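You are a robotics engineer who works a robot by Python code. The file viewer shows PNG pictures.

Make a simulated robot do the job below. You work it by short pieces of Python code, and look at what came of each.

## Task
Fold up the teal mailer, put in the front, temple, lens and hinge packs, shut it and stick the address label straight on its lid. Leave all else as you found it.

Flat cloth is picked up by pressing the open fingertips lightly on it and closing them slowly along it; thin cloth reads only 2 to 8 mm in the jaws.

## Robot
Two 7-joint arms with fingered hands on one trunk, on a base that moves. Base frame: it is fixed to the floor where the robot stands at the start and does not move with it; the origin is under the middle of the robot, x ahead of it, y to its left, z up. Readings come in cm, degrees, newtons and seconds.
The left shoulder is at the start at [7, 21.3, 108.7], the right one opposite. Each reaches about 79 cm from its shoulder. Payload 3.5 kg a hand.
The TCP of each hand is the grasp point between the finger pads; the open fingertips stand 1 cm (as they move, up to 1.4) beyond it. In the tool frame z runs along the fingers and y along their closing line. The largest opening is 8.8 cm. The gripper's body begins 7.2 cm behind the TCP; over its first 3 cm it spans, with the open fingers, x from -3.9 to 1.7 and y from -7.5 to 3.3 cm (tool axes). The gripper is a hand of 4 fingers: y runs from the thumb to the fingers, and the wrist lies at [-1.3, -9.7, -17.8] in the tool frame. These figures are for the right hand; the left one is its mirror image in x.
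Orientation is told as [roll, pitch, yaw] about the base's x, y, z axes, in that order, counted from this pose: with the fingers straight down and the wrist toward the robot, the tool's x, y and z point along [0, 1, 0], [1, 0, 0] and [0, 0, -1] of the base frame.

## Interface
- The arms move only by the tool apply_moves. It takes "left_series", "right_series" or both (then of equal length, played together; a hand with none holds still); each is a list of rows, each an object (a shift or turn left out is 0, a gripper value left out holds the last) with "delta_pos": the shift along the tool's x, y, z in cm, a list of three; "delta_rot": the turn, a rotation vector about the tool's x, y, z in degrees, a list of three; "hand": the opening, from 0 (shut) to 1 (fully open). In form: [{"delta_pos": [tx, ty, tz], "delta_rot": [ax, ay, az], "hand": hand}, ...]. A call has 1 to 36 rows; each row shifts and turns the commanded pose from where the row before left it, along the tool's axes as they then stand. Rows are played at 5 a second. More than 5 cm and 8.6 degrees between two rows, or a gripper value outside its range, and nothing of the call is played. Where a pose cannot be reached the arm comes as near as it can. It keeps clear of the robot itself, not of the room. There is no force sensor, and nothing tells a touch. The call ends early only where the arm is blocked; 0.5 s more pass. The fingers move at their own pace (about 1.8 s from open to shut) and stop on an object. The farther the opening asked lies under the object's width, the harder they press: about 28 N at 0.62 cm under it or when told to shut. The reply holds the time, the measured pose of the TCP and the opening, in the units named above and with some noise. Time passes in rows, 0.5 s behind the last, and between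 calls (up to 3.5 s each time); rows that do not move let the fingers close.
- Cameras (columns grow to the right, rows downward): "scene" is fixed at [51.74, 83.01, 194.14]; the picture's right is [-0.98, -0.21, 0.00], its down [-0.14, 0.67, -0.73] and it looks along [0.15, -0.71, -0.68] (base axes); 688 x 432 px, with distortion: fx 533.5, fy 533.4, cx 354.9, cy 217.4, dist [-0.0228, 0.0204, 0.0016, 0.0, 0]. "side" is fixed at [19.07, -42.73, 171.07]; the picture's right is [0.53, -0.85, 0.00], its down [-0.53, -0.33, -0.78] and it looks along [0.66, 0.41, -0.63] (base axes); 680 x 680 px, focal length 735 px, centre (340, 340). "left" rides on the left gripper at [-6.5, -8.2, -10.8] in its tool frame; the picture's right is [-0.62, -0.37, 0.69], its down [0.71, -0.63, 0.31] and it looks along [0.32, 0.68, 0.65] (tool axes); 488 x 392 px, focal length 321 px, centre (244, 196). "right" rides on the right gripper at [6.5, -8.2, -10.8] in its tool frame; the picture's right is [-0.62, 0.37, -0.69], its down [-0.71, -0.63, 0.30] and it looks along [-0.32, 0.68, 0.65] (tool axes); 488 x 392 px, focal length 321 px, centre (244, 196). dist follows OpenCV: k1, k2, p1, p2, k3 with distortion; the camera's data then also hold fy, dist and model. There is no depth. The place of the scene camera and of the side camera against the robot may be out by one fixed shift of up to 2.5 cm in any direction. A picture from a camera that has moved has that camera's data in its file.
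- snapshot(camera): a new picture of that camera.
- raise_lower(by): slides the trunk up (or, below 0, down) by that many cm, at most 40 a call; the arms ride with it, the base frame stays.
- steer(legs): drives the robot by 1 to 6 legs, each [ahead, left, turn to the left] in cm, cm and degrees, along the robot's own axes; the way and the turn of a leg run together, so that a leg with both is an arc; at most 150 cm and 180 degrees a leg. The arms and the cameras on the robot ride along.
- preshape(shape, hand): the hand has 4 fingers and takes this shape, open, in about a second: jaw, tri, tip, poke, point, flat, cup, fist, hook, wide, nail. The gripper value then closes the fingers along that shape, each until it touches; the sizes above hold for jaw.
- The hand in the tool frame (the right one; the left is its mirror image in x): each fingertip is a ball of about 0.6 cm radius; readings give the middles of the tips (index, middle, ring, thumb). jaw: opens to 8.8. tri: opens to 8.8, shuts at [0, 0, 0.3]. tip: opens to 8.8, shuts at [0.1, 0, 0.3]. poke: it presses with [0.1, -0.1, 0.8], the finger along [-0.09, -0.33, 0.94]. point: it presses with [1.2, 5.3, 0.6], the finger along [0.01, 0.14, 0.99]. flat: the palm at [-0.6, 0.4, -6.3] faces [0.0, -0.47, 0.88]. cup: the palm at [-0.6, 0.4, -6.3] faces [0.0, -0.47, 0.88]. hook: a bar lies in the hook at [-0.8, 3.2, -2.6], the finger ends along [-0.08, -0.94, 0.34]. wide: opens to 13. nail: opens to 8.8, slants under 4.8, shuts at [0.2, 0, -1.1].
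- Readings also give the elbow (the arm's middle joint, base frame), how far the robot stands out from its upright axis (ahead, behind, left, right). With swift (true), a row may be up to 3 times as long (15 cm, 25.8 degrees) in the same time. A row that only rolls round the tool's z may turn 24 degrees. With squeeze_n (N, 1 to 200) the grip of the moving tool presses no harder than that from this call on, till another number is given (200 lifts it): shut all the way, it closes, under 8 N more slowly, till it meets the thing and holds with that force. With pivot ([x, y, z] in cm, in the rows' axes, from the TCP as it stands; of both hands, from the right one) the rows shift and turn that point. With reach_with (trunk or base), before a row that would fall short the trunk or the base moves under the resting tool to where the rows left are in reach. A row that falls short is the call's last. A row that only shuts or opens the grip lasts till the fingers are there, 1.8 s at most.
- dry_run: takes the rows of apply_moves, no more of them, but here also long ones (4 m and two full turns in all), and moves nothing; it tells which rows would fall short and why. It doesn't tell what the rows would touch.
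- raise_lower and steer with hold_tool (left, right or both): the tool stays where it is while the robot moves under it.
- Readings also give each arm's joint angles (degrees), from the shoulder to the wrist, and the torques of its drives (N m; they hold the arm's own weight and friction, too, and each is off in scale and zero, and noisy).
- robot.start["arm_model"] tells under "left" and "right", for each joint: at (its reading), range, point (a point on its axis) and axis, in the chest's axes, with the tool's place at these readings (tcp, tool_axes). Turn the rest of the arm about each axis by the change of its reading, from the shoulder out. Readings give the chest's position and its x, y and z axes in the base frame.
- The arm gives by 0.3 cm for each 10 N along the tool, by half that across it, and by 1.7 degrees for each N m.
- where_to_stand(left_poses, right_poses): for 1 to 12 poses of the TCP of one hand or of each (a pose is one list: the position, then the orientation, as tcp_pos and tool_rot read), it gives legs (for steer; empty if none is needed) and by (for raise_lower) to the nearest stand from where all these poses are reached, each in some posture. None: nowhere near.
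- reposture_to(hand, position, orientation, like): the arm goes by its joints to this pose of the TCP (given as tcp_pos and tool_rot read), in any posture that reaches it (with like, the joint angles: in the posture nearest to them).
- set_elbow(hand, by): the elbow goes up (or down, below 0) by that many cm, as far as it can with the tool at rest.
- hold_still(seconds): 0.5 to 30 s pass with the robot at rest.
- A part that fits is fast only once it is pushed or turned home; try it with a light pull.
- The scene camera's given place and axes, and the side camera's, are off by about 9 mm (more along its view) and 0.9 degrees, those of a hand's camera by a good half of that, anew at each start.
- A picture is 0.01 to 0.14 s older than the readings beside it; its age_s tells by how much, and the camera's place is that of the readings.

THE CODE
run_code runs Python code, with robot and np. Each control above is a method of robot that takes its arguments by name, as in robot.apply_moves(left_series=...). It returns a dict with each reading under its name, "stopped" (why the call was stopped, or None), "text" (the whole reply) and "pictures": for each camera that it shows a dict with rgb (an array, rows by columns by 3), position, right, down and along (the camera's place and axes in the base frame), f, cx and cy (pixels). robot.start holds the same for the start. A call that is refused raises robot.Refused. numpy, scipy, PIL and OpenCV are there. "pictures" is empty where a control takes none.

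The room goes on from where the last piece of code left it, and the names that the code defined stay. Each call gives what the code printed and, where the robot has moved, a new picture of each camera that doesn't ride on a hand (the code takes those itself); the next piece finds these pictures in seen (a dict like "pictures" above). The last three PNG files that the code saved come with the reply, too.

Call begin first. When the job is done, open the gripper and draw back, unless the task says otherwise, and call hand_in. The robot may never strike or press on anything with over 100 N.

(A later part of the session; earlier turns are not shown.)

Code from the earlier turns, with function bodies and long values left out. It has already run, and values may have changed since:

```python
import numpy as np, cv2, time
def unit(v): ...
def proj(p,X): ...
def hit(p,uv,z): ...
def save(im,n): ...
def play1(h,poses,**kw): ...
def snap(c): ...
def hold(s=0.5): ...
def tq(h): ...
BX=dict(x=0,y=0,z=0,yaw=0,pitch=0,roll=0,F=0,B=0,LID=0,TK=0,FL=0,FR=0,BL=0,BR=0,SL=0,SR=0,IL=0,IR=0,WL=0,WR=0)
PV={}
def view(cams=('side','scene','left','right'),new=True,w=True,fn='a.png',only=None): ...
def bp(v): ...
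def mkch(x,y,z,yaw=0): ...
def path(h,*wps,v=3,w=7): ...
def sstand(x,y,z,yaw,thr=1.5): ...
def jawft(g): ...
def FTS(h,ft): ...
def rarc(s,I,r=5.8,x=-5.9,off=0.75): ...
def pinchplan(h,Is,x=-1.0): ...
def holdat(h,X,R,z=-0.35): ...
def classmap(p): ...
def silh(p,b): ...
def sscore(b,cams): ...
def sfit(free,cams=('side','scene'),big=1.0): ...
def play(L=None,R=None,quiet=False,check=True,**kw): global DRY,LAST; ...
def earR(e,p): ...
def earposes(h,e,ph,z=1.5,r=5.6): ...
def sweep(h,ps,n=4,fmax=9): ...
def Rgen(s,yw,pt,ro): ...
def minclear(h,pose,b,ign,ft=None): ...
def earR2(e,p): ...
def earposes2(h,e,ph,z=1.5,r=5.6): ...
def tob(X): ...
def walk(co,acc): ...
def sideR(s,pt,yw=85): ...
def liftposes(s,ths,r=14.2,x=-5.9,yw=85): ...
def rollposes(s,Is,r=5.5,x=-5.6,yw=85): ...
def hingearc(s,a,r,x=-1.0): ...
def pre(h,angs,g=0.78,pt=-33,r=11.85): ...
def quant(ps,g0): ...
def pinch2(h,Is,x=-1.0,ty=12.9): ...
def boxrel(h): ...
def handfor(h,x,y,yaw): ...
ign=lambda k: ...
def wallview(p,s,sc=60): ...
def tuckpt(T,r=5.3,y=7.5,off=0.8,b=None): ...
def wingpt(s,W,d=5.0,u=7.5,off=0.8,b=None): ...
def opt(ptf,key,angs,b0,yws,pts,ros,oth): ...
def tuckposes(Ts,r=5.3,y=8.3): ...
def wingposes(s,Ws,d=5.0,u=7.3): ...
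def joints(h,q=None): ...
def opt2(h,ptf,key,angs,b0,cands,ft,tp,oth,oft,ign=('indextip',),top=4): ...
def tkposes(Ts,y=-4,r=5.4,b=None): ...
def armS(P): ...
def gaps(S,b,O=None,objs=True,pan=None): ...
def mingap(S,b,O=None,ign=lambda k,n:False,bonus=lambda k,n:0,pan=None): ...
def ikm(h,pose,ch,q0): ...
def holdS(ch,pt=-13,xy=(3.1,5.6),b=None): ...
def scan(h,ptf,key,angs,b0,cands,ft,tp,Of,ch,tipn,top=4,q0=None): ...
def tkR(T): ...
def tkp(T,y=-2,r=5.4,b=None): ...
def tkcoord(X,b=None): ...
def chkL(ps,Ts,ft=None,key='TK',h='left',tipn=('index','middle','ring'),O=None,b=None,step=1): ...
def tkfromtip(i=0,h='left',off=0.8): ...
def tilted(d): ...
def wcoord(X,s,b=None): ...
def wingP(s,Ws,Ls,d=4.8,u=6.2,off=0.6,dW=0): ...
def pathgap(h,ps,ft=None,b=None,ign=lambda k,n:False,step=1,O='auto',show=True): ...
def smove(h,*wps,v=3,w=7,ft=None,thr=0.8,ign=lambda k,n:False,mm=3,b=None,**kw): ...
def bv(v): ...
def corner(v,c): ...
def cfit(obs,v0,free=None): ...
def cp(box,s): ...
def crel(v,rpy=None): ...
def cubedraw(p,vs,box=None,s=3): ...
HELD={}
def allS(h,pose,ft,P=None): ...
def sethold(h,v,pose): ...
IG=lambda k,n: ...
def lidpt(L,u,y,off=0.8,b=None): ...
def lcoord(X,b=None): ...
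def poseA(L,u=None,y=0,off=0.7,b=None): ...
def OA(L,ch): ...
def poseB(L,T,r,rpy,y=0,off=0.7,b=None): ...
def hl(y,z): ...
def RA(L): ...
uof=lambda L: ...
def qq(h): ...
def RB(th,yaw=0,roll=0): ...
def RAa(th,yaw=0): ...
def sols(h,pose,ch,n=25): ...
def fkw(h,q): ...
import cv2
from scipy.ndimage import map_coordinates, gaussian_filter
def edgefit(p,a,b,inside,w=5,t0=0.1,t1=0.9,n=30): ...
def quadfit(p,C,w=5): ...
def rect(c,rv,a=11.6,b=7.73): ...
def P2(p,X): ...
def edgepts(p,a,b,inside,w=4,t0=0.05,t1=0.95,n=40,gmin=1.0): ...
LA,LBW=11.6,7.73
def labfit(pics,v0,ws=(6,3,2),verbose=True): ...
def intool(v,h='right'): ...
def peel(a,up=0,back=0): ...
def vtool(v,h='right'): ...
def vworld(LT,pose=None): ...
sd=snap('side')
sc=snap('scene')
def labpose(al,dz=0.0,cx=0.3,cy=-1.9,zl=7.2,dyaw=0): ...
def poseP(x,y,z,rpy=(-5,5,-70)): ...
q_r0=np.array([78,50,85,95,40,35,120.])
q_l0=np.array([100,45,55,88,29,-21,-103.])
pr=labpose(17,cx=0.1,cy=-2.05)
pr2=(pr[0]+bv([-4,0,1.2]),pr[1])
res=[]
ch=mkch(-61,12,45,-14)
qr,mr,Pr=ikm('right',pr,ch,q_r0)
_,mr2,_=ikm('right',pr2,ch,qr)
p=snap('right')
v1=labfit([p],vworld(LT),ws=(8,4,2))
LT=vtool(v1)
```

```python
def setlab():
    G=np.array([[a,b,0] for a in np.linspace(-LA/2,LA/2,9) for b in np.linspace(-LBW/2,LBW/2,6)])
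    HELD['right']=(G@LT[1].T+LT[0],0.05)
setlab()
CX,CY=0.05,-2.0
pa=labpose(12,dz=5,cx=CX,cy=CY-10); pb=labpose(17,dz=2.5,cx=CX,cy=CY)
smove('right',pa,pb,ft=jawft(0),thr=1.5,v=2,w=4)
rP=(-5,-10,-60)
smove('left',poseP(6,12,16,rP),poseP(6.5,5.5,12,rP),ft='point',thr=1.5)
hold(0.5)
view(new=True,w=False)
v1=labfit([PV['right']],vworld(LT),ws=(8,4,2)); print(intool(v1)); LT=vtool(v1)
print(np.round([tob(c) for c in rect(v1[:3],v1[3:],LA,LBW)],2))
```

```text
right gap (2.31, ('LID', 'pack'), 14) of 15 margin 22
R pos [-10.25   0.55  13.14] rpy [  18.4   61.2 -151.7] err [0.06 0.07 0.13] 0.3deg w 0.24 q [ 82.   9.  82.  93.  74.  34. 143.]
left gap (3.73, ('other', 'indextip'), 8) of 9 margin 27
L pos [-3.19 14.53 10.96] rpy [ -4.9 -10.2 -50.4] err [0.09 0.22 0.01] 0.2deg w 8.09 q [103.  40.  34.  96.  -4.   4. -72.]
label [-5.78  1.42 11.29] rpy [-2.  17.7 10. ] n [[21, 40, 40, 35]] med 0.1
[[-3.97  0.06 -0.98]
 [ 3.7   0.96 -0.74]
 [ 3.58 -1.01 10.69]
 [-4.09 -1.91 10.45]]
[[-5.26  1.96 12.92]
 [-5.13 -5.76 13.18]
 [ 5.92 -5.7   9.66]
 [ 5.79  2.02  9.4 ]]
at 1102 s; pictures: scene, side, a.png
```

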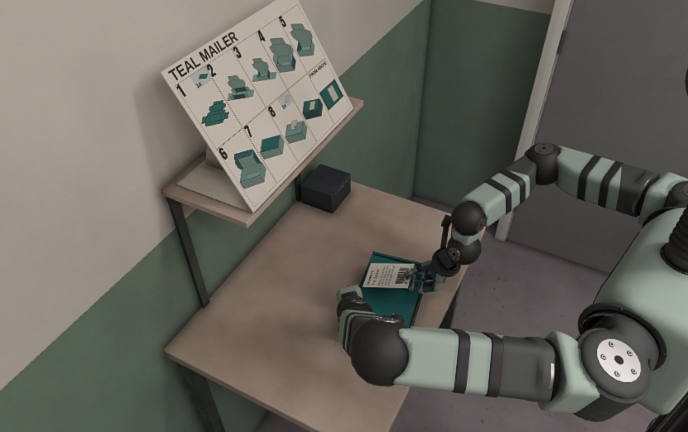

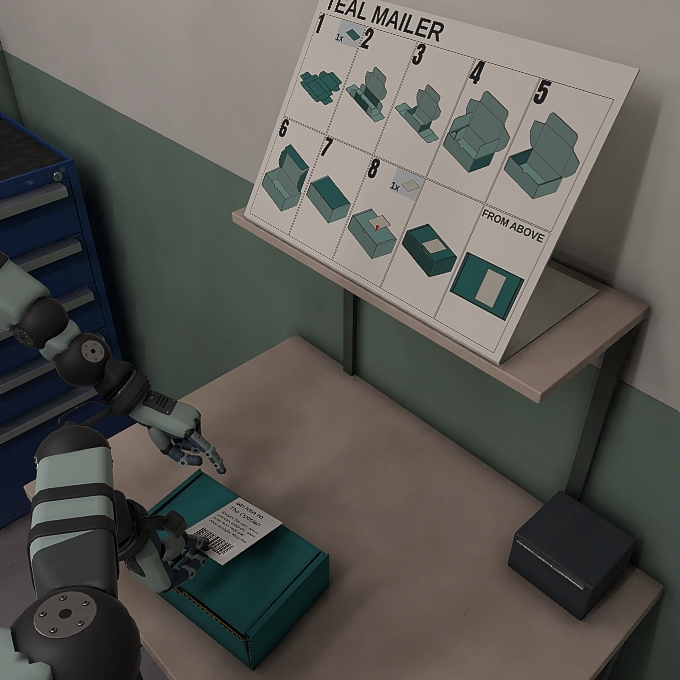

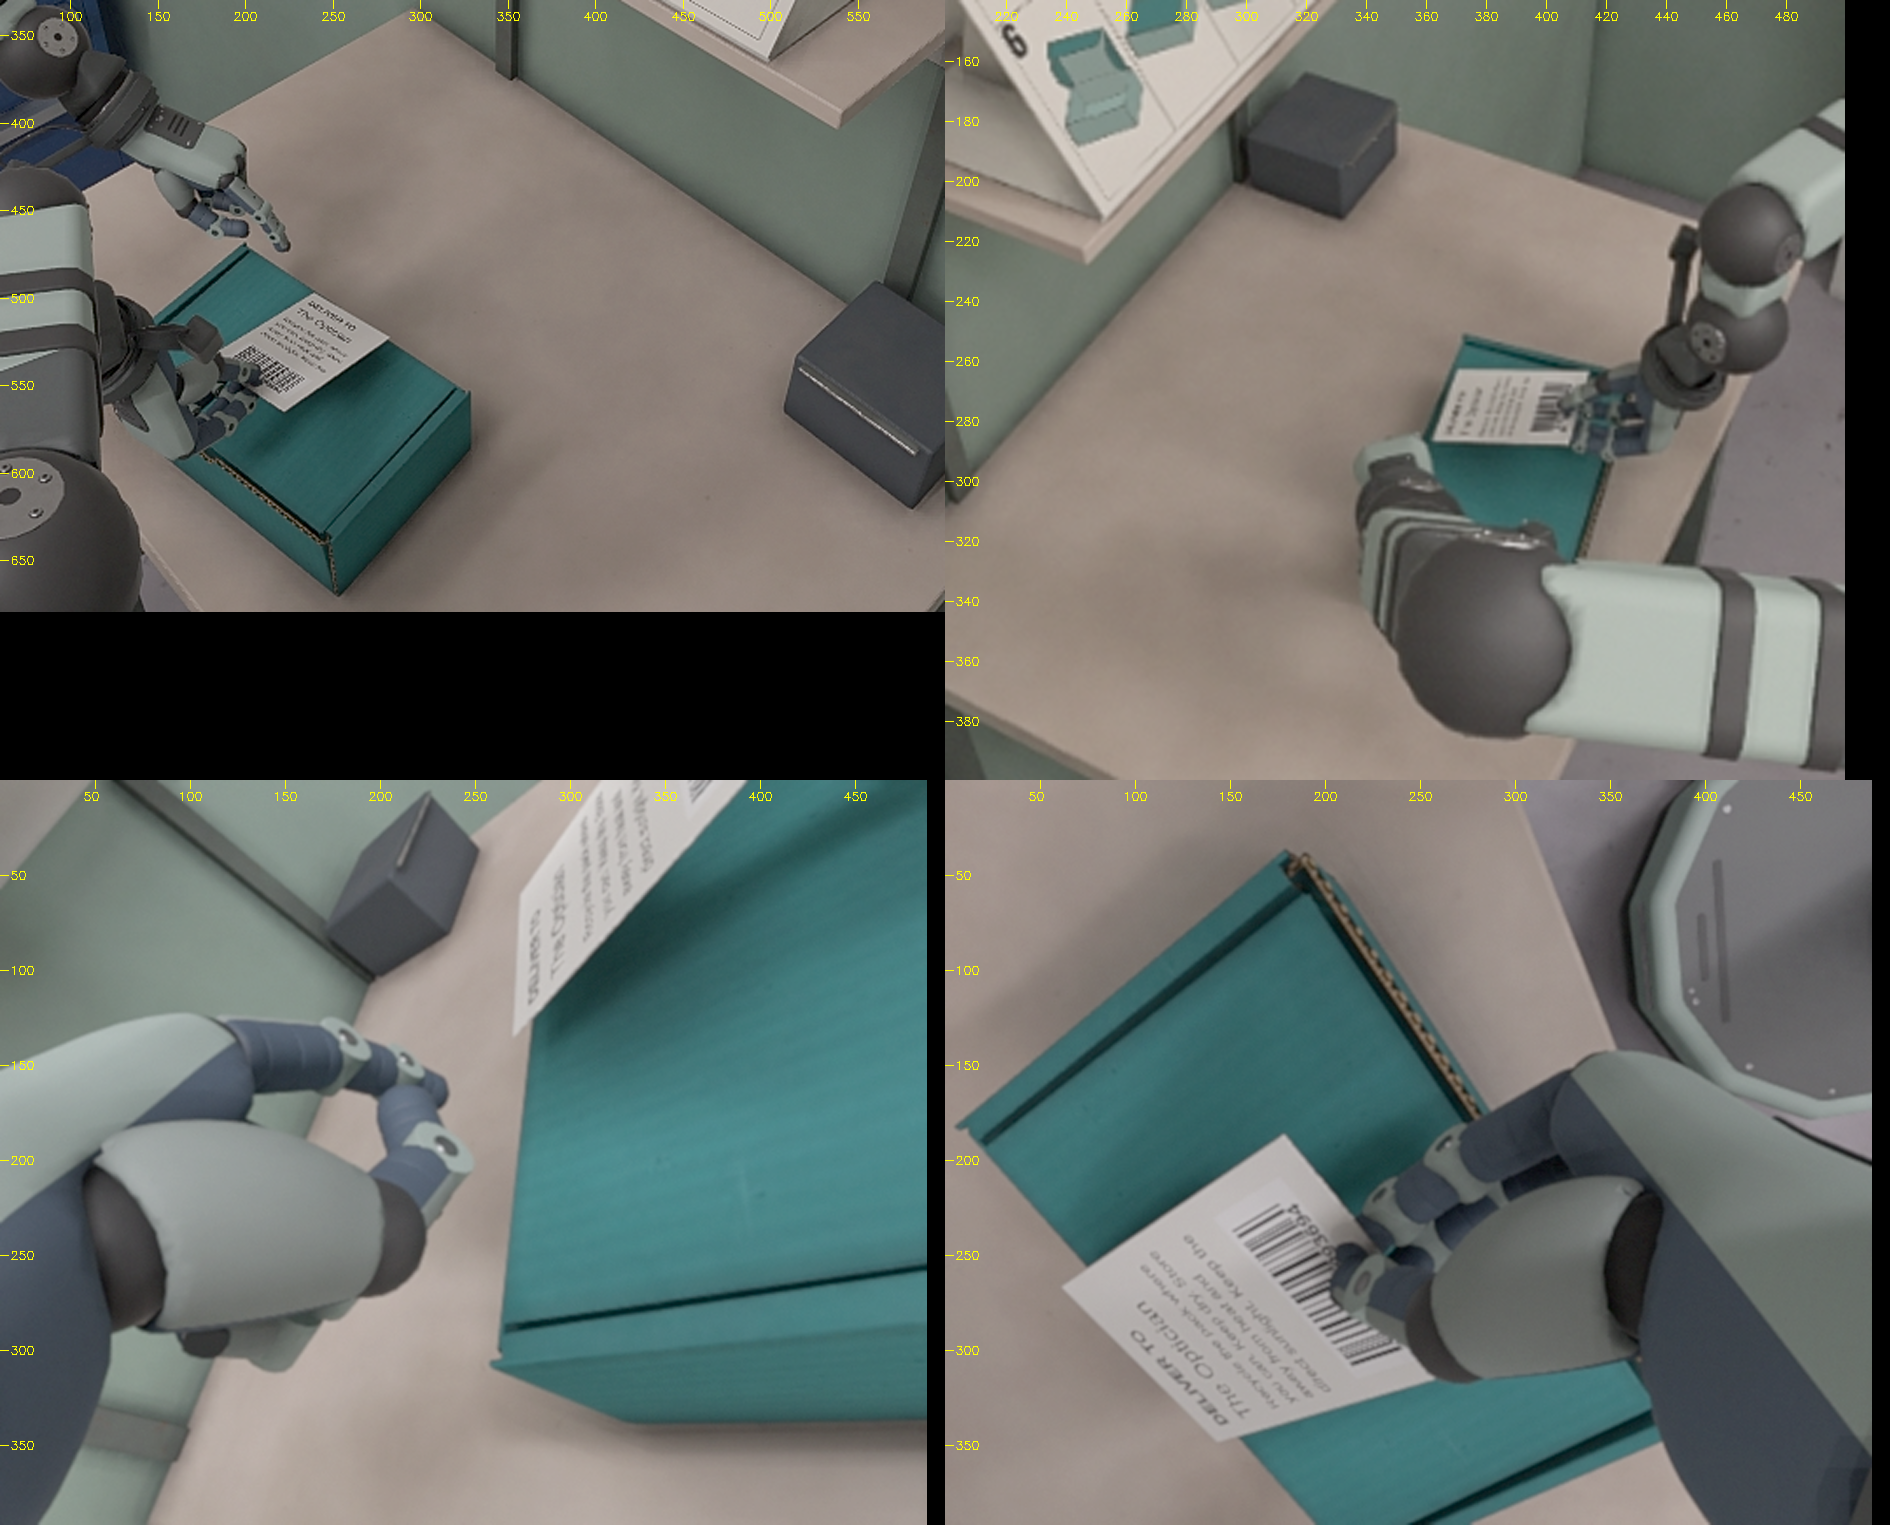

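```python
def linepts(p,Xa,Xb,Xbright,ch=1,w=5,n=30,gmin=0.5):
    im=gaussian_filter(p['rgb'][:,:,ch].astype(float),0.6); a,b,c=P2(p,[Xa,Xb,Xbright]); d=unit(b-a); nn=np.array([-d[1],d[0]])
    if nn@(c-a)<0: nn=-nn
    s=np.arange(-w,w+0.01,0.1); P=[]; H,W=im.shape
    for t in np.linspace(0,1,n):
        c=a+(b-a)*t
        if not(w+1<c[0]<W-w-2 and w+1<c[1]<H-w-2): continue
        xy=c[None]+s[:,None]*nn; vv=map_coordinates(im,[xy[:,1],xy[:,0]],order=1); g=np.gradient(gaussian_filter(vv,4)); k=np.argmax(g)
        if g[k]>gmin and 2<k<len(s)-3: P.append(xy[k])
    return np.array(P).reshape(-1,2)
def boxline(p,A_,B_,C_,z,ch,w=5):
    P=np.vstack([linepts(p,bp(a),bp(b),bp(C_),ch,w) for a,b in zip(A_,B_)])
    X=np.array([tob(np.array(hit(p,q,z))) for q in P]); k=0 if np.ptp(X[:,0])<np.ptp(X[:,1]) else 1
    keep=np.ones(len(X),bool)
    for i in range(5):
        c=np.polyfit(X[keep,1-k],X[keep,k],1); e=X[:,k]-np.polyval(c,X[:,1-k]); keep=np.abs(e)<max(0.03,2*np.median(np.abs(e)))
    return 'xy'[k],round(c[1],2),'yaw',round(np.degrees(np.arctan(c[0]))*(1 if k else -1),2),int(keep.sum())
p=PV['right']
print('back',boxline(p,[(7.35,-10.5,7.3),(7.35,4.5,7.3)],[(7.35,-6,7.3),(7.35,9,7.3)],(12,0,7.3),7.25,0,8))
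print('right',boxline(p,[(-6.5,-10.8,7.1)],[(6.5,-10.8,7.25)],(0,0,7.2),7.15,1,6))
print('front',boxline(p,[(-7.1,-10,7.0)],[(-7.1,-3,7.0)],(0,0,7.2),7.0,1,6))
p=PV['left']
print('L back',boxline(p,[(7.35,2,7.3)],[(7.35,10,7.3)],(12,0,7.3),7.25,0,8))
print('L left',boxline(p,[(0,10.8,7.2)],[(6.5,10.8,7.25)],(0,0,7.2),7.25,1,7))
for c in (['side'],['scene'],['left'],['side','scene','left'],['right','left']):
    vv=labfit([PV[k] for k in c],v1,ws=(6,3,2),verbose=False) if len(c)>1 else None
    if vv is not None: print(c,np.round([tob(q) for q in rect(vv[:3],vv[3:],LA,LBW)],2).tolist())
```

```text
back ('x', np.float64(6.94), 'yaw', np.float64(-0.75), 49)
right ('y', np.float64(-10.92), 'yaw', np.float64(-1.15), 30)
Traceback (most recent call last):
  File "code256", line 22, in <module>
    print('front',boxline(p,[(-7.1,-10,7.0)],[(-7.1,-3,7.0)],(0,0,7.2),7.0,1,6))
                  ~~~~~~~^^^^^^^^^^^^^^^^^^^^^^^^^^^^^^^^^^^^^^^^^^^^^^^^^^^^^^
  File "code256", line 14, in boxline
    X=np.array([tob(np.array(hit(p,q,z))) for q in P]); k=0 if np.ptp(X[:,0])<np.ptp(X[:,1]) else 1
                                                                      ~^^^^^
IndexError: too many indices for array: array is 1-dimensional, but 2 were indexed
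at 1102 s; pictures: none, as the robot has not moved
```

```python
def bortho(p,z=7.2,s=30,xr=(-10,10),yr=(-14,14),grid=True):
    xs=np.arange(xr[1],xr[0],-1/s); ys=np.arange(yr[1],yr[0],-1/s)
    gx=np.linspace(xr[1],xr[0],41); gy=np.linspace(yr[1],yr[0],57)
    G=np.array([[np.ravel(proj(p,bp([x,y,z])))[:2] for y in gy] for x in gx])
    I,J=np.meshgrid((xr[1]-xs)/(xr[1]-xr[0])*40,(yr[1]-ys)/(yr[1]-yr[0])*56,indexing='ij')
    U=map_coordinates(G[:,:,0],[I,J],order=1).astype(np.float32); V=map_coordinates(G[:,:,1],[I,J],order=1).astype(np.float32)
    im=cv2.remap(p['rgb'],U,V,cv2.INTER_CUBIC); im=(255*(im/255.)**0.75).astype(np.uint8)
    if grid:
        for x in(-7.25,0,7.25): cv2.line(im,(0,int((xr[1]-x)*s)),(im.shape[1],int((xr[1]-x)*s)),(255,60,0),1)
        for y in(-10.8,0,10.8): cv2.line(im,(int((yr[1]-y)*s),0),(int((yr[1]-y)*s),im.shape[0]),(255,60,0),1)
    return im
save(np.vstack([np.hstack([bortho(PV['right']),bortho(PV['left'])]),np.hstack([bortho(sd),bortho(sc)])]),'b.png')
for c in (['side','scene','left'],['right','left'],['side','scene']):
    vv=labfit([PV[k] for k in c],v1,ws=(6,3,2),verbose=False)
    print(c,np.round([tob(q) for q in rect(vv[:3],vv[3:],LA,LBW)],2).tolist())
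```

```text
['side', 'scene', 'left'] [[-5.06, 2.05, 13.19], [-4.78, -5.67, 13.56], [6.2, -5.45, 9.85], [5.93, 2.26, 9.48]]
['right', 'left'] [[-5.31, 1.96, 13.05], [-5.2, -5.76, 13.34], [5.83, -5.74, 9.76], [5.72, 1.98, 9.47]]
['side', 'scene'] [[-5.09, 1.92, 13.45], [-4.91, -5.8, 13.81], [6.11, -5.71, 10.2], [5.93, 2.01, 9.83]]
at 1102 s; pictures: b.png
```

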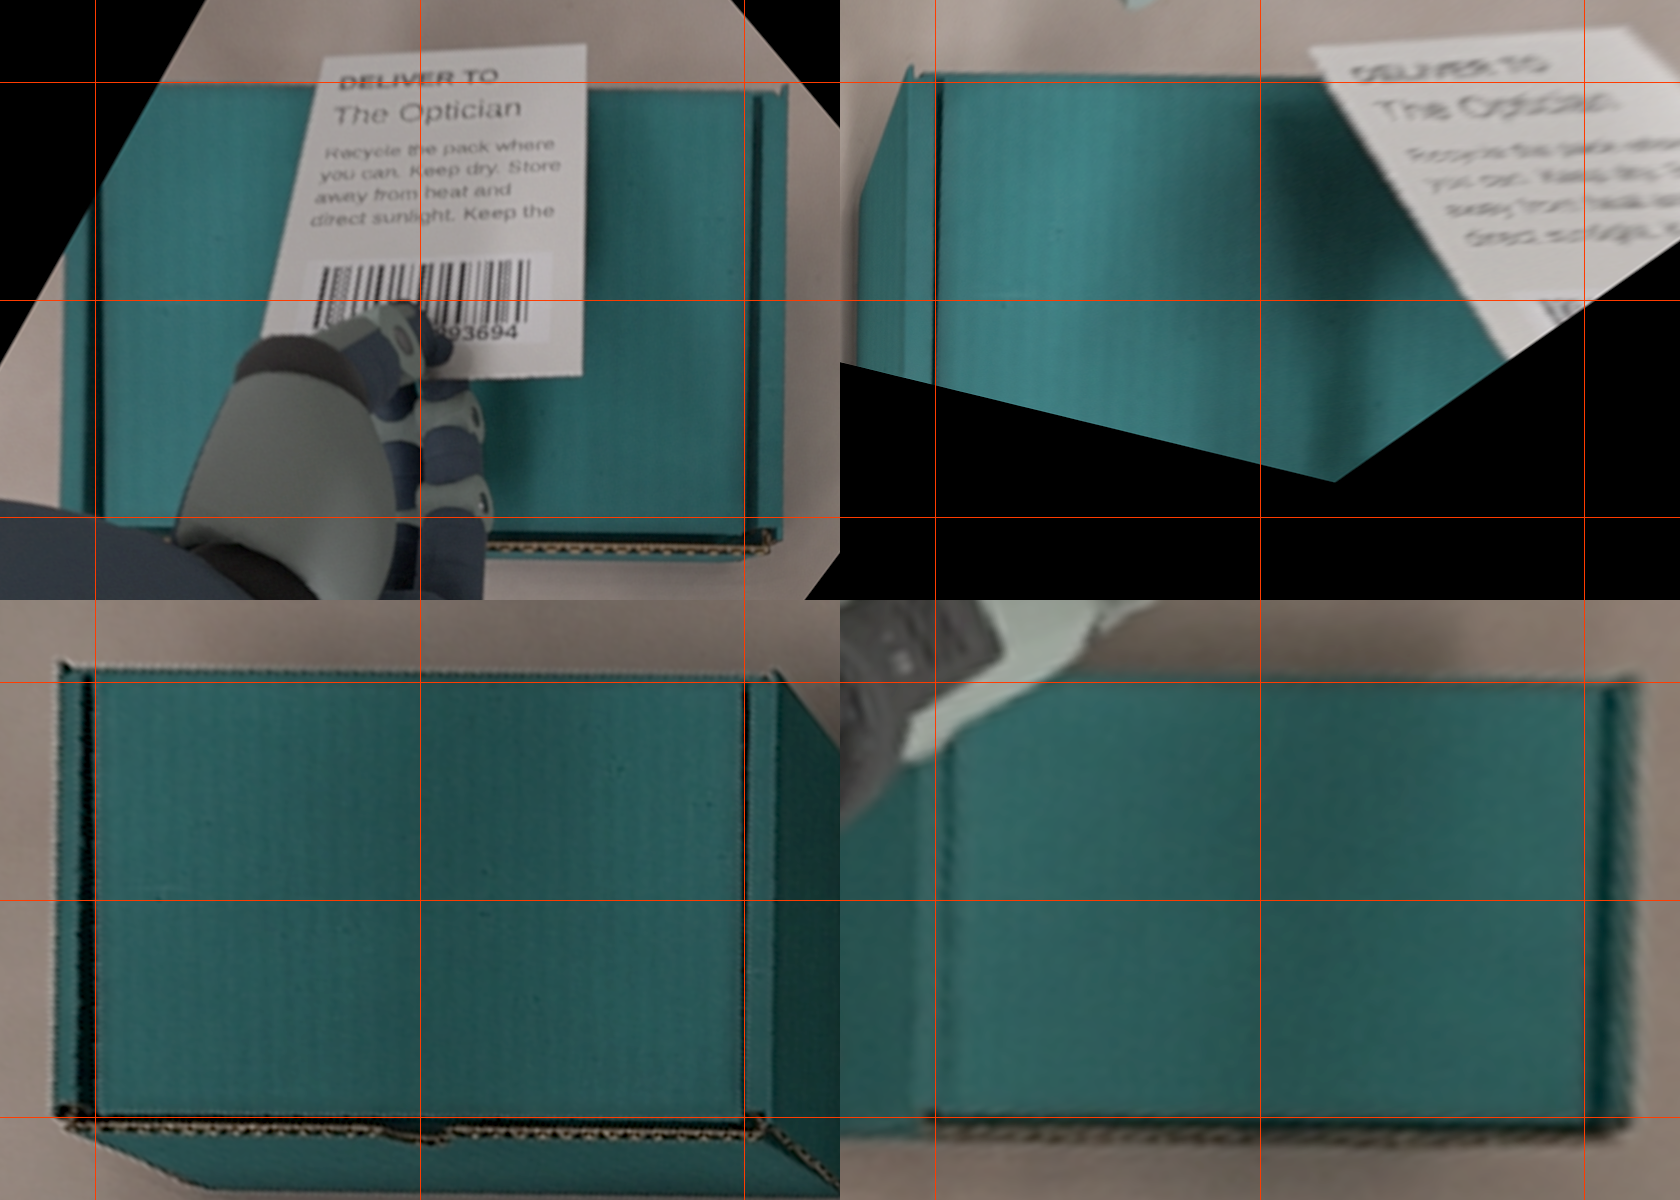

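```python
CX,CY,DY=-0.2,-2.05,-0.8
setlab()
smove('right',labpose(17,dz=0.8,cx=CX,cy=CY,dyaw=DY),ft=jawft(0),thr=0.5,v=0.6,w=2)
smove('left',poseP(5.0,0.5,11.5,rP),ft='point',thr=1.5)
hold(0.5)
view(new=True,w=False)
v1=labfit([PV['right']],vworld(LT),ws=(8,4,2)); print(intool(v1)); LT=vtool(v1)
print(np.round([tob(c) for c in rect(v1[:3],v1[3:],LA,LBW)],2))
vv=labfit([PV['side'],PV['scene']],v1,ws=(4,3,2),verbose=False); print(np.round([tob(q) for q in rect(vv[:3],vv[3:],LA,LBW)],2).tolist())
save(np.vstack([np.hstack([bortho(PV['right']),bortho(PV['left'])]),np.hstack([bortho(PV['side']),bortho(PV['scene'])])]),'b.png')
```

```text
right gap (0.61, ('LID', 'pack'), 2) of 3 margin 22
R pos [-10.44   0.53  11.39] rpy [  14.5   62.3 -156.6] err [0.07 0.06 0.09] 0.2deg w 0.11 q [ 80.  10.  81.  92.  70.  36. 142.]
left gap (2.39, ('other', 'indextip'), 1) of 2 margin 50
L pos [-3.96  9.28 10.34] rpy [ -4.9 -10.2 -50.4] err [-0.05  0.16 -0.11] 0.2deg w 8.09 q [100.  34.  39.  94.  -2.   9. -68.]
label [-5.98  1.22  9.53] rpy [-0.6 17.8  9.7] n [[22, 40, 40, 34]] med 0.09
[[-3.81  0.15 -0.99]
 [ 3.87  0.92 -0.71]
 [ 3.64 -0.9  10.75]
 [-4.04 -1.68 10.47]]
[[-5.43  1.83 11.27]
 [-5.41 -5.9  11.35]
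 [ 5.64 -5.9   7.8 ]
 [ 5.61  1.83  7.72]]
[[-5.15, 1.85, 11.73], [-5.1, -5.88, 11.88], [5.91, -5.87, 8.23], [5.86, 1.86, 8.08]]
at 1104 s; pictures: scene, side, a.png, b.png
```

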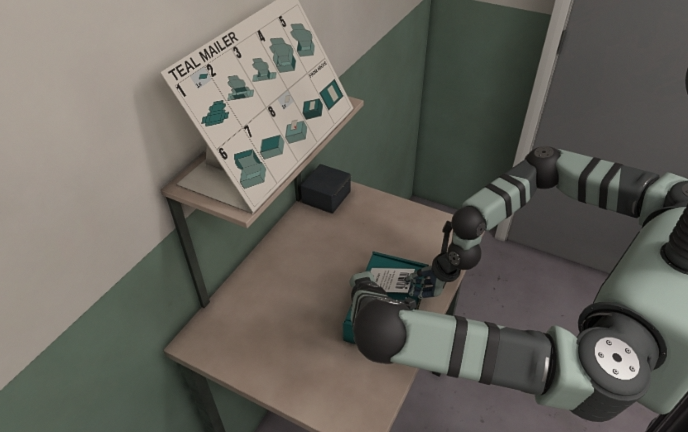

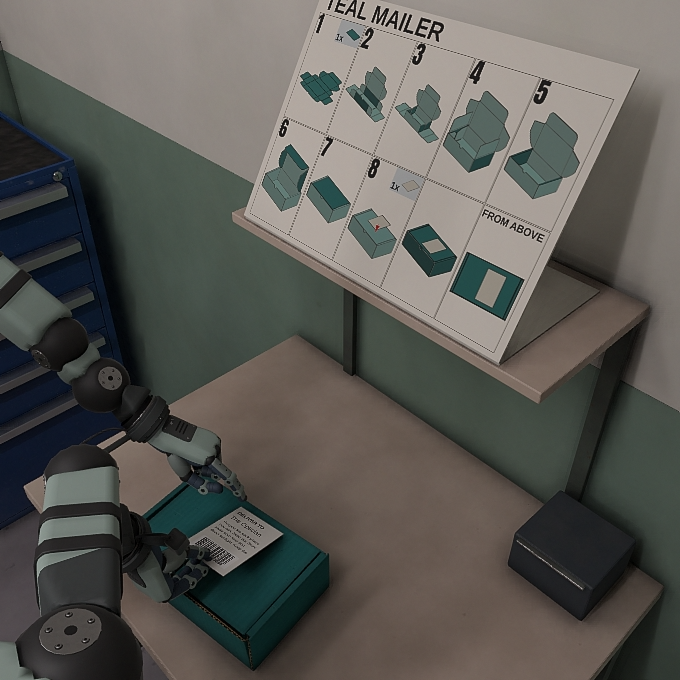

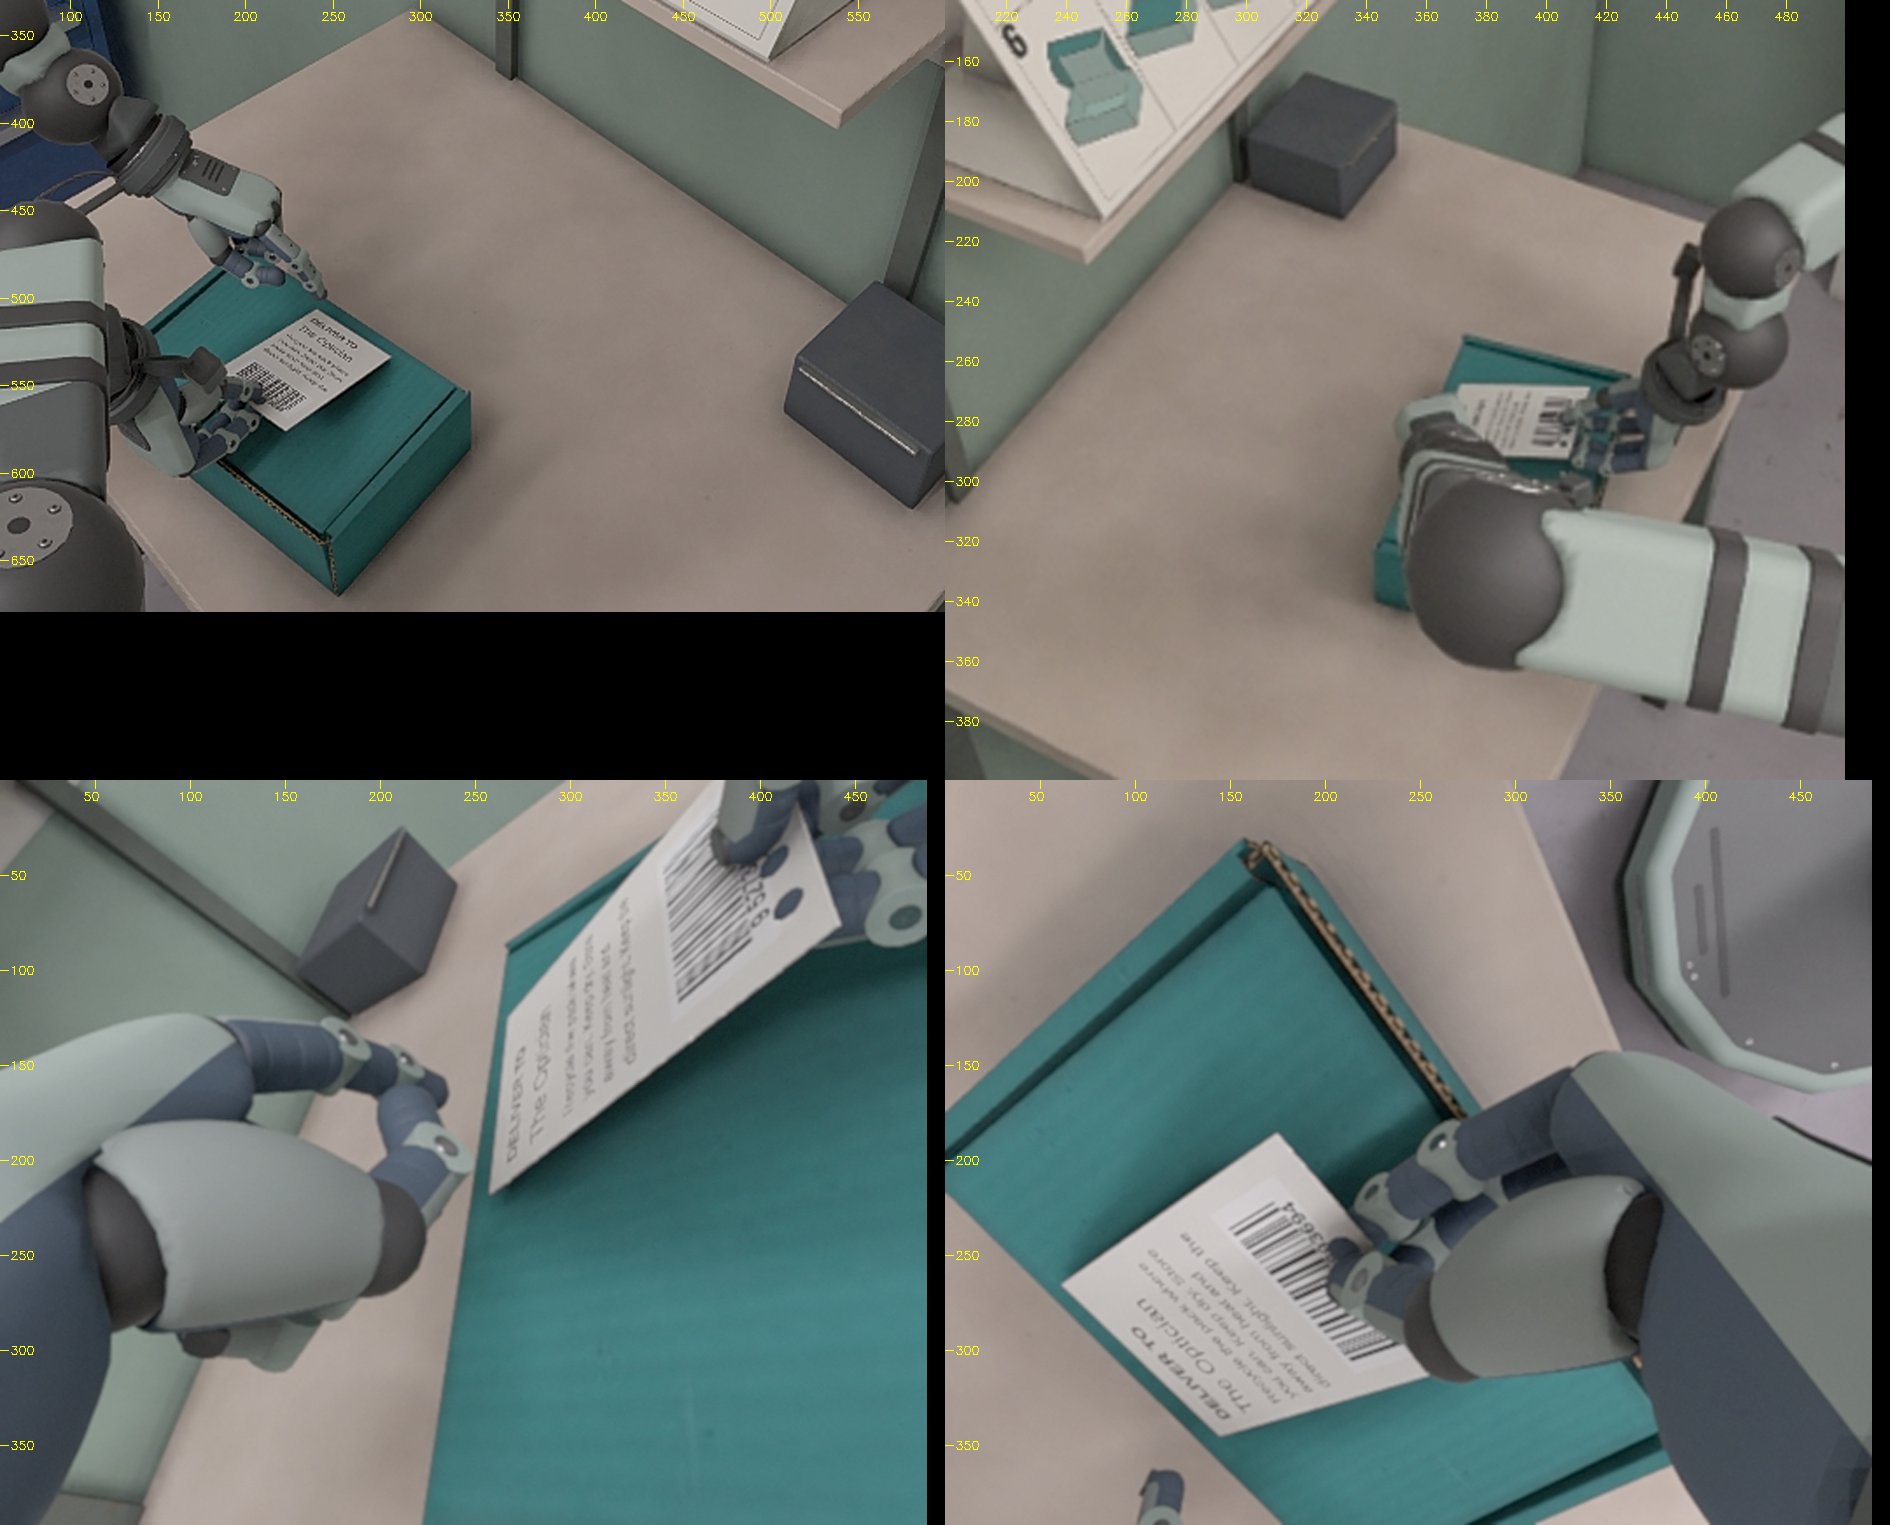

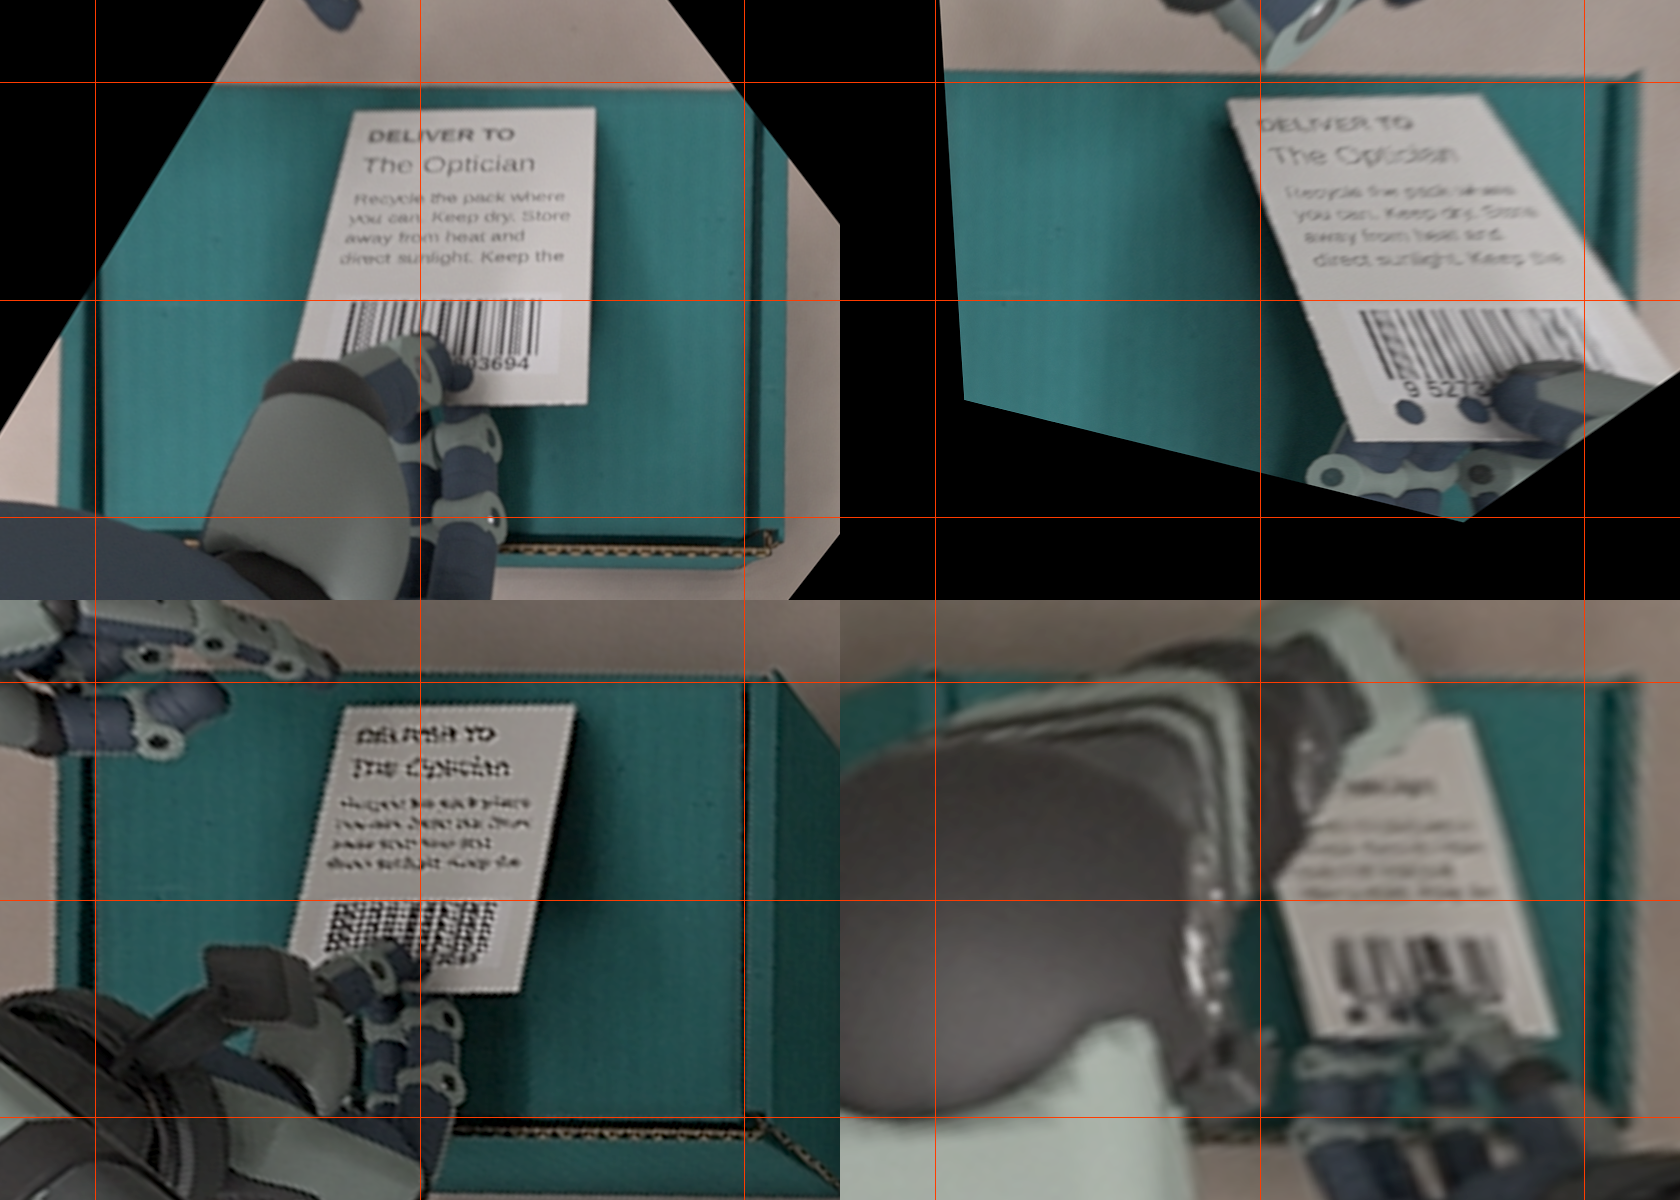

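```python
DY=-1.0
pz=labpose(17.5,dz=-0.2,cx=CX,cy=CY,dyaw=DY)
print(mingap(allS('right',pz,jawft(0.0)),BX,None,ign=lambda k,n:n=='pack'))
play1('right',path('right',pz,v=0.25,w=1))
hold(0.5)
view(new=True,w=False)
v1=labfit([PV['right']],vworld(LT),ws=(8,4,2)); print(intool(v1)); LT=vtool(v1)
print(np.round([tob(c) for c in rect(v1[:3],v1[3:],LA,LBW)],2))
vv=labfit([PV['side'],PV['scene']],v1,ws=(4,3,2),verbose=False); print(np.round([tob(q) for q in rect(vv[:3],vv[3:],LA,LBW)],2).tolist())
vl=labfit([PV['left']],v1,ws=(8,4,2),verbose=False); print(np.round([tob(q) for q in rect(vl[:3],vl[3:],LA,LBW)],2).tolist())
save(np.vstack([np.hstack([bortho(PV['right']),bortho(PV['left'])]),np.hstack([bortho(PV['side']),bortho(PV['scene'])])]),'b.png')
```

```text
(0.8, ('F', 'middle'))
R pos [-10.24   0.73  10.56] rpy [  13.3   62.7 -158.5] err [0.28 0.06 0.14] 0.3deg w 0.15 q [ 79.  10.  81.  92.  68.  36. 142.]
label [-5.69  1.36  8.73] rpy [-1.4 15.8  8.6] n [[22, 40, 40, 34]] med 0.03
[[-3.84  0.36 -0.86]
 [ 3.87  0.97 -0.66]
 [ 3.74 -1.21 10.73]
 [-3.96 -1.81 10.53]]
[[-5.12  2.03 10.22]
 [-5.22 -5.7  10.41]
 [ 5.94 -5.91  7.24]
 [ 6.04  1.81  7.05]]
[[-5.02, 2.02, 10.75], [-5.05, -5.7, 11.0], [6.07, -5.85, 7.73], [6.11, 1.87, 7.48]]
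[[-4.98, 2.01, 10.38], [-5.1, -5.71, 10.61], [6.06, -5.98, 7.45], [6.18, 1.75, 7.22]]
at 1105 s; pictures: scene, side, a.png, b.png
```

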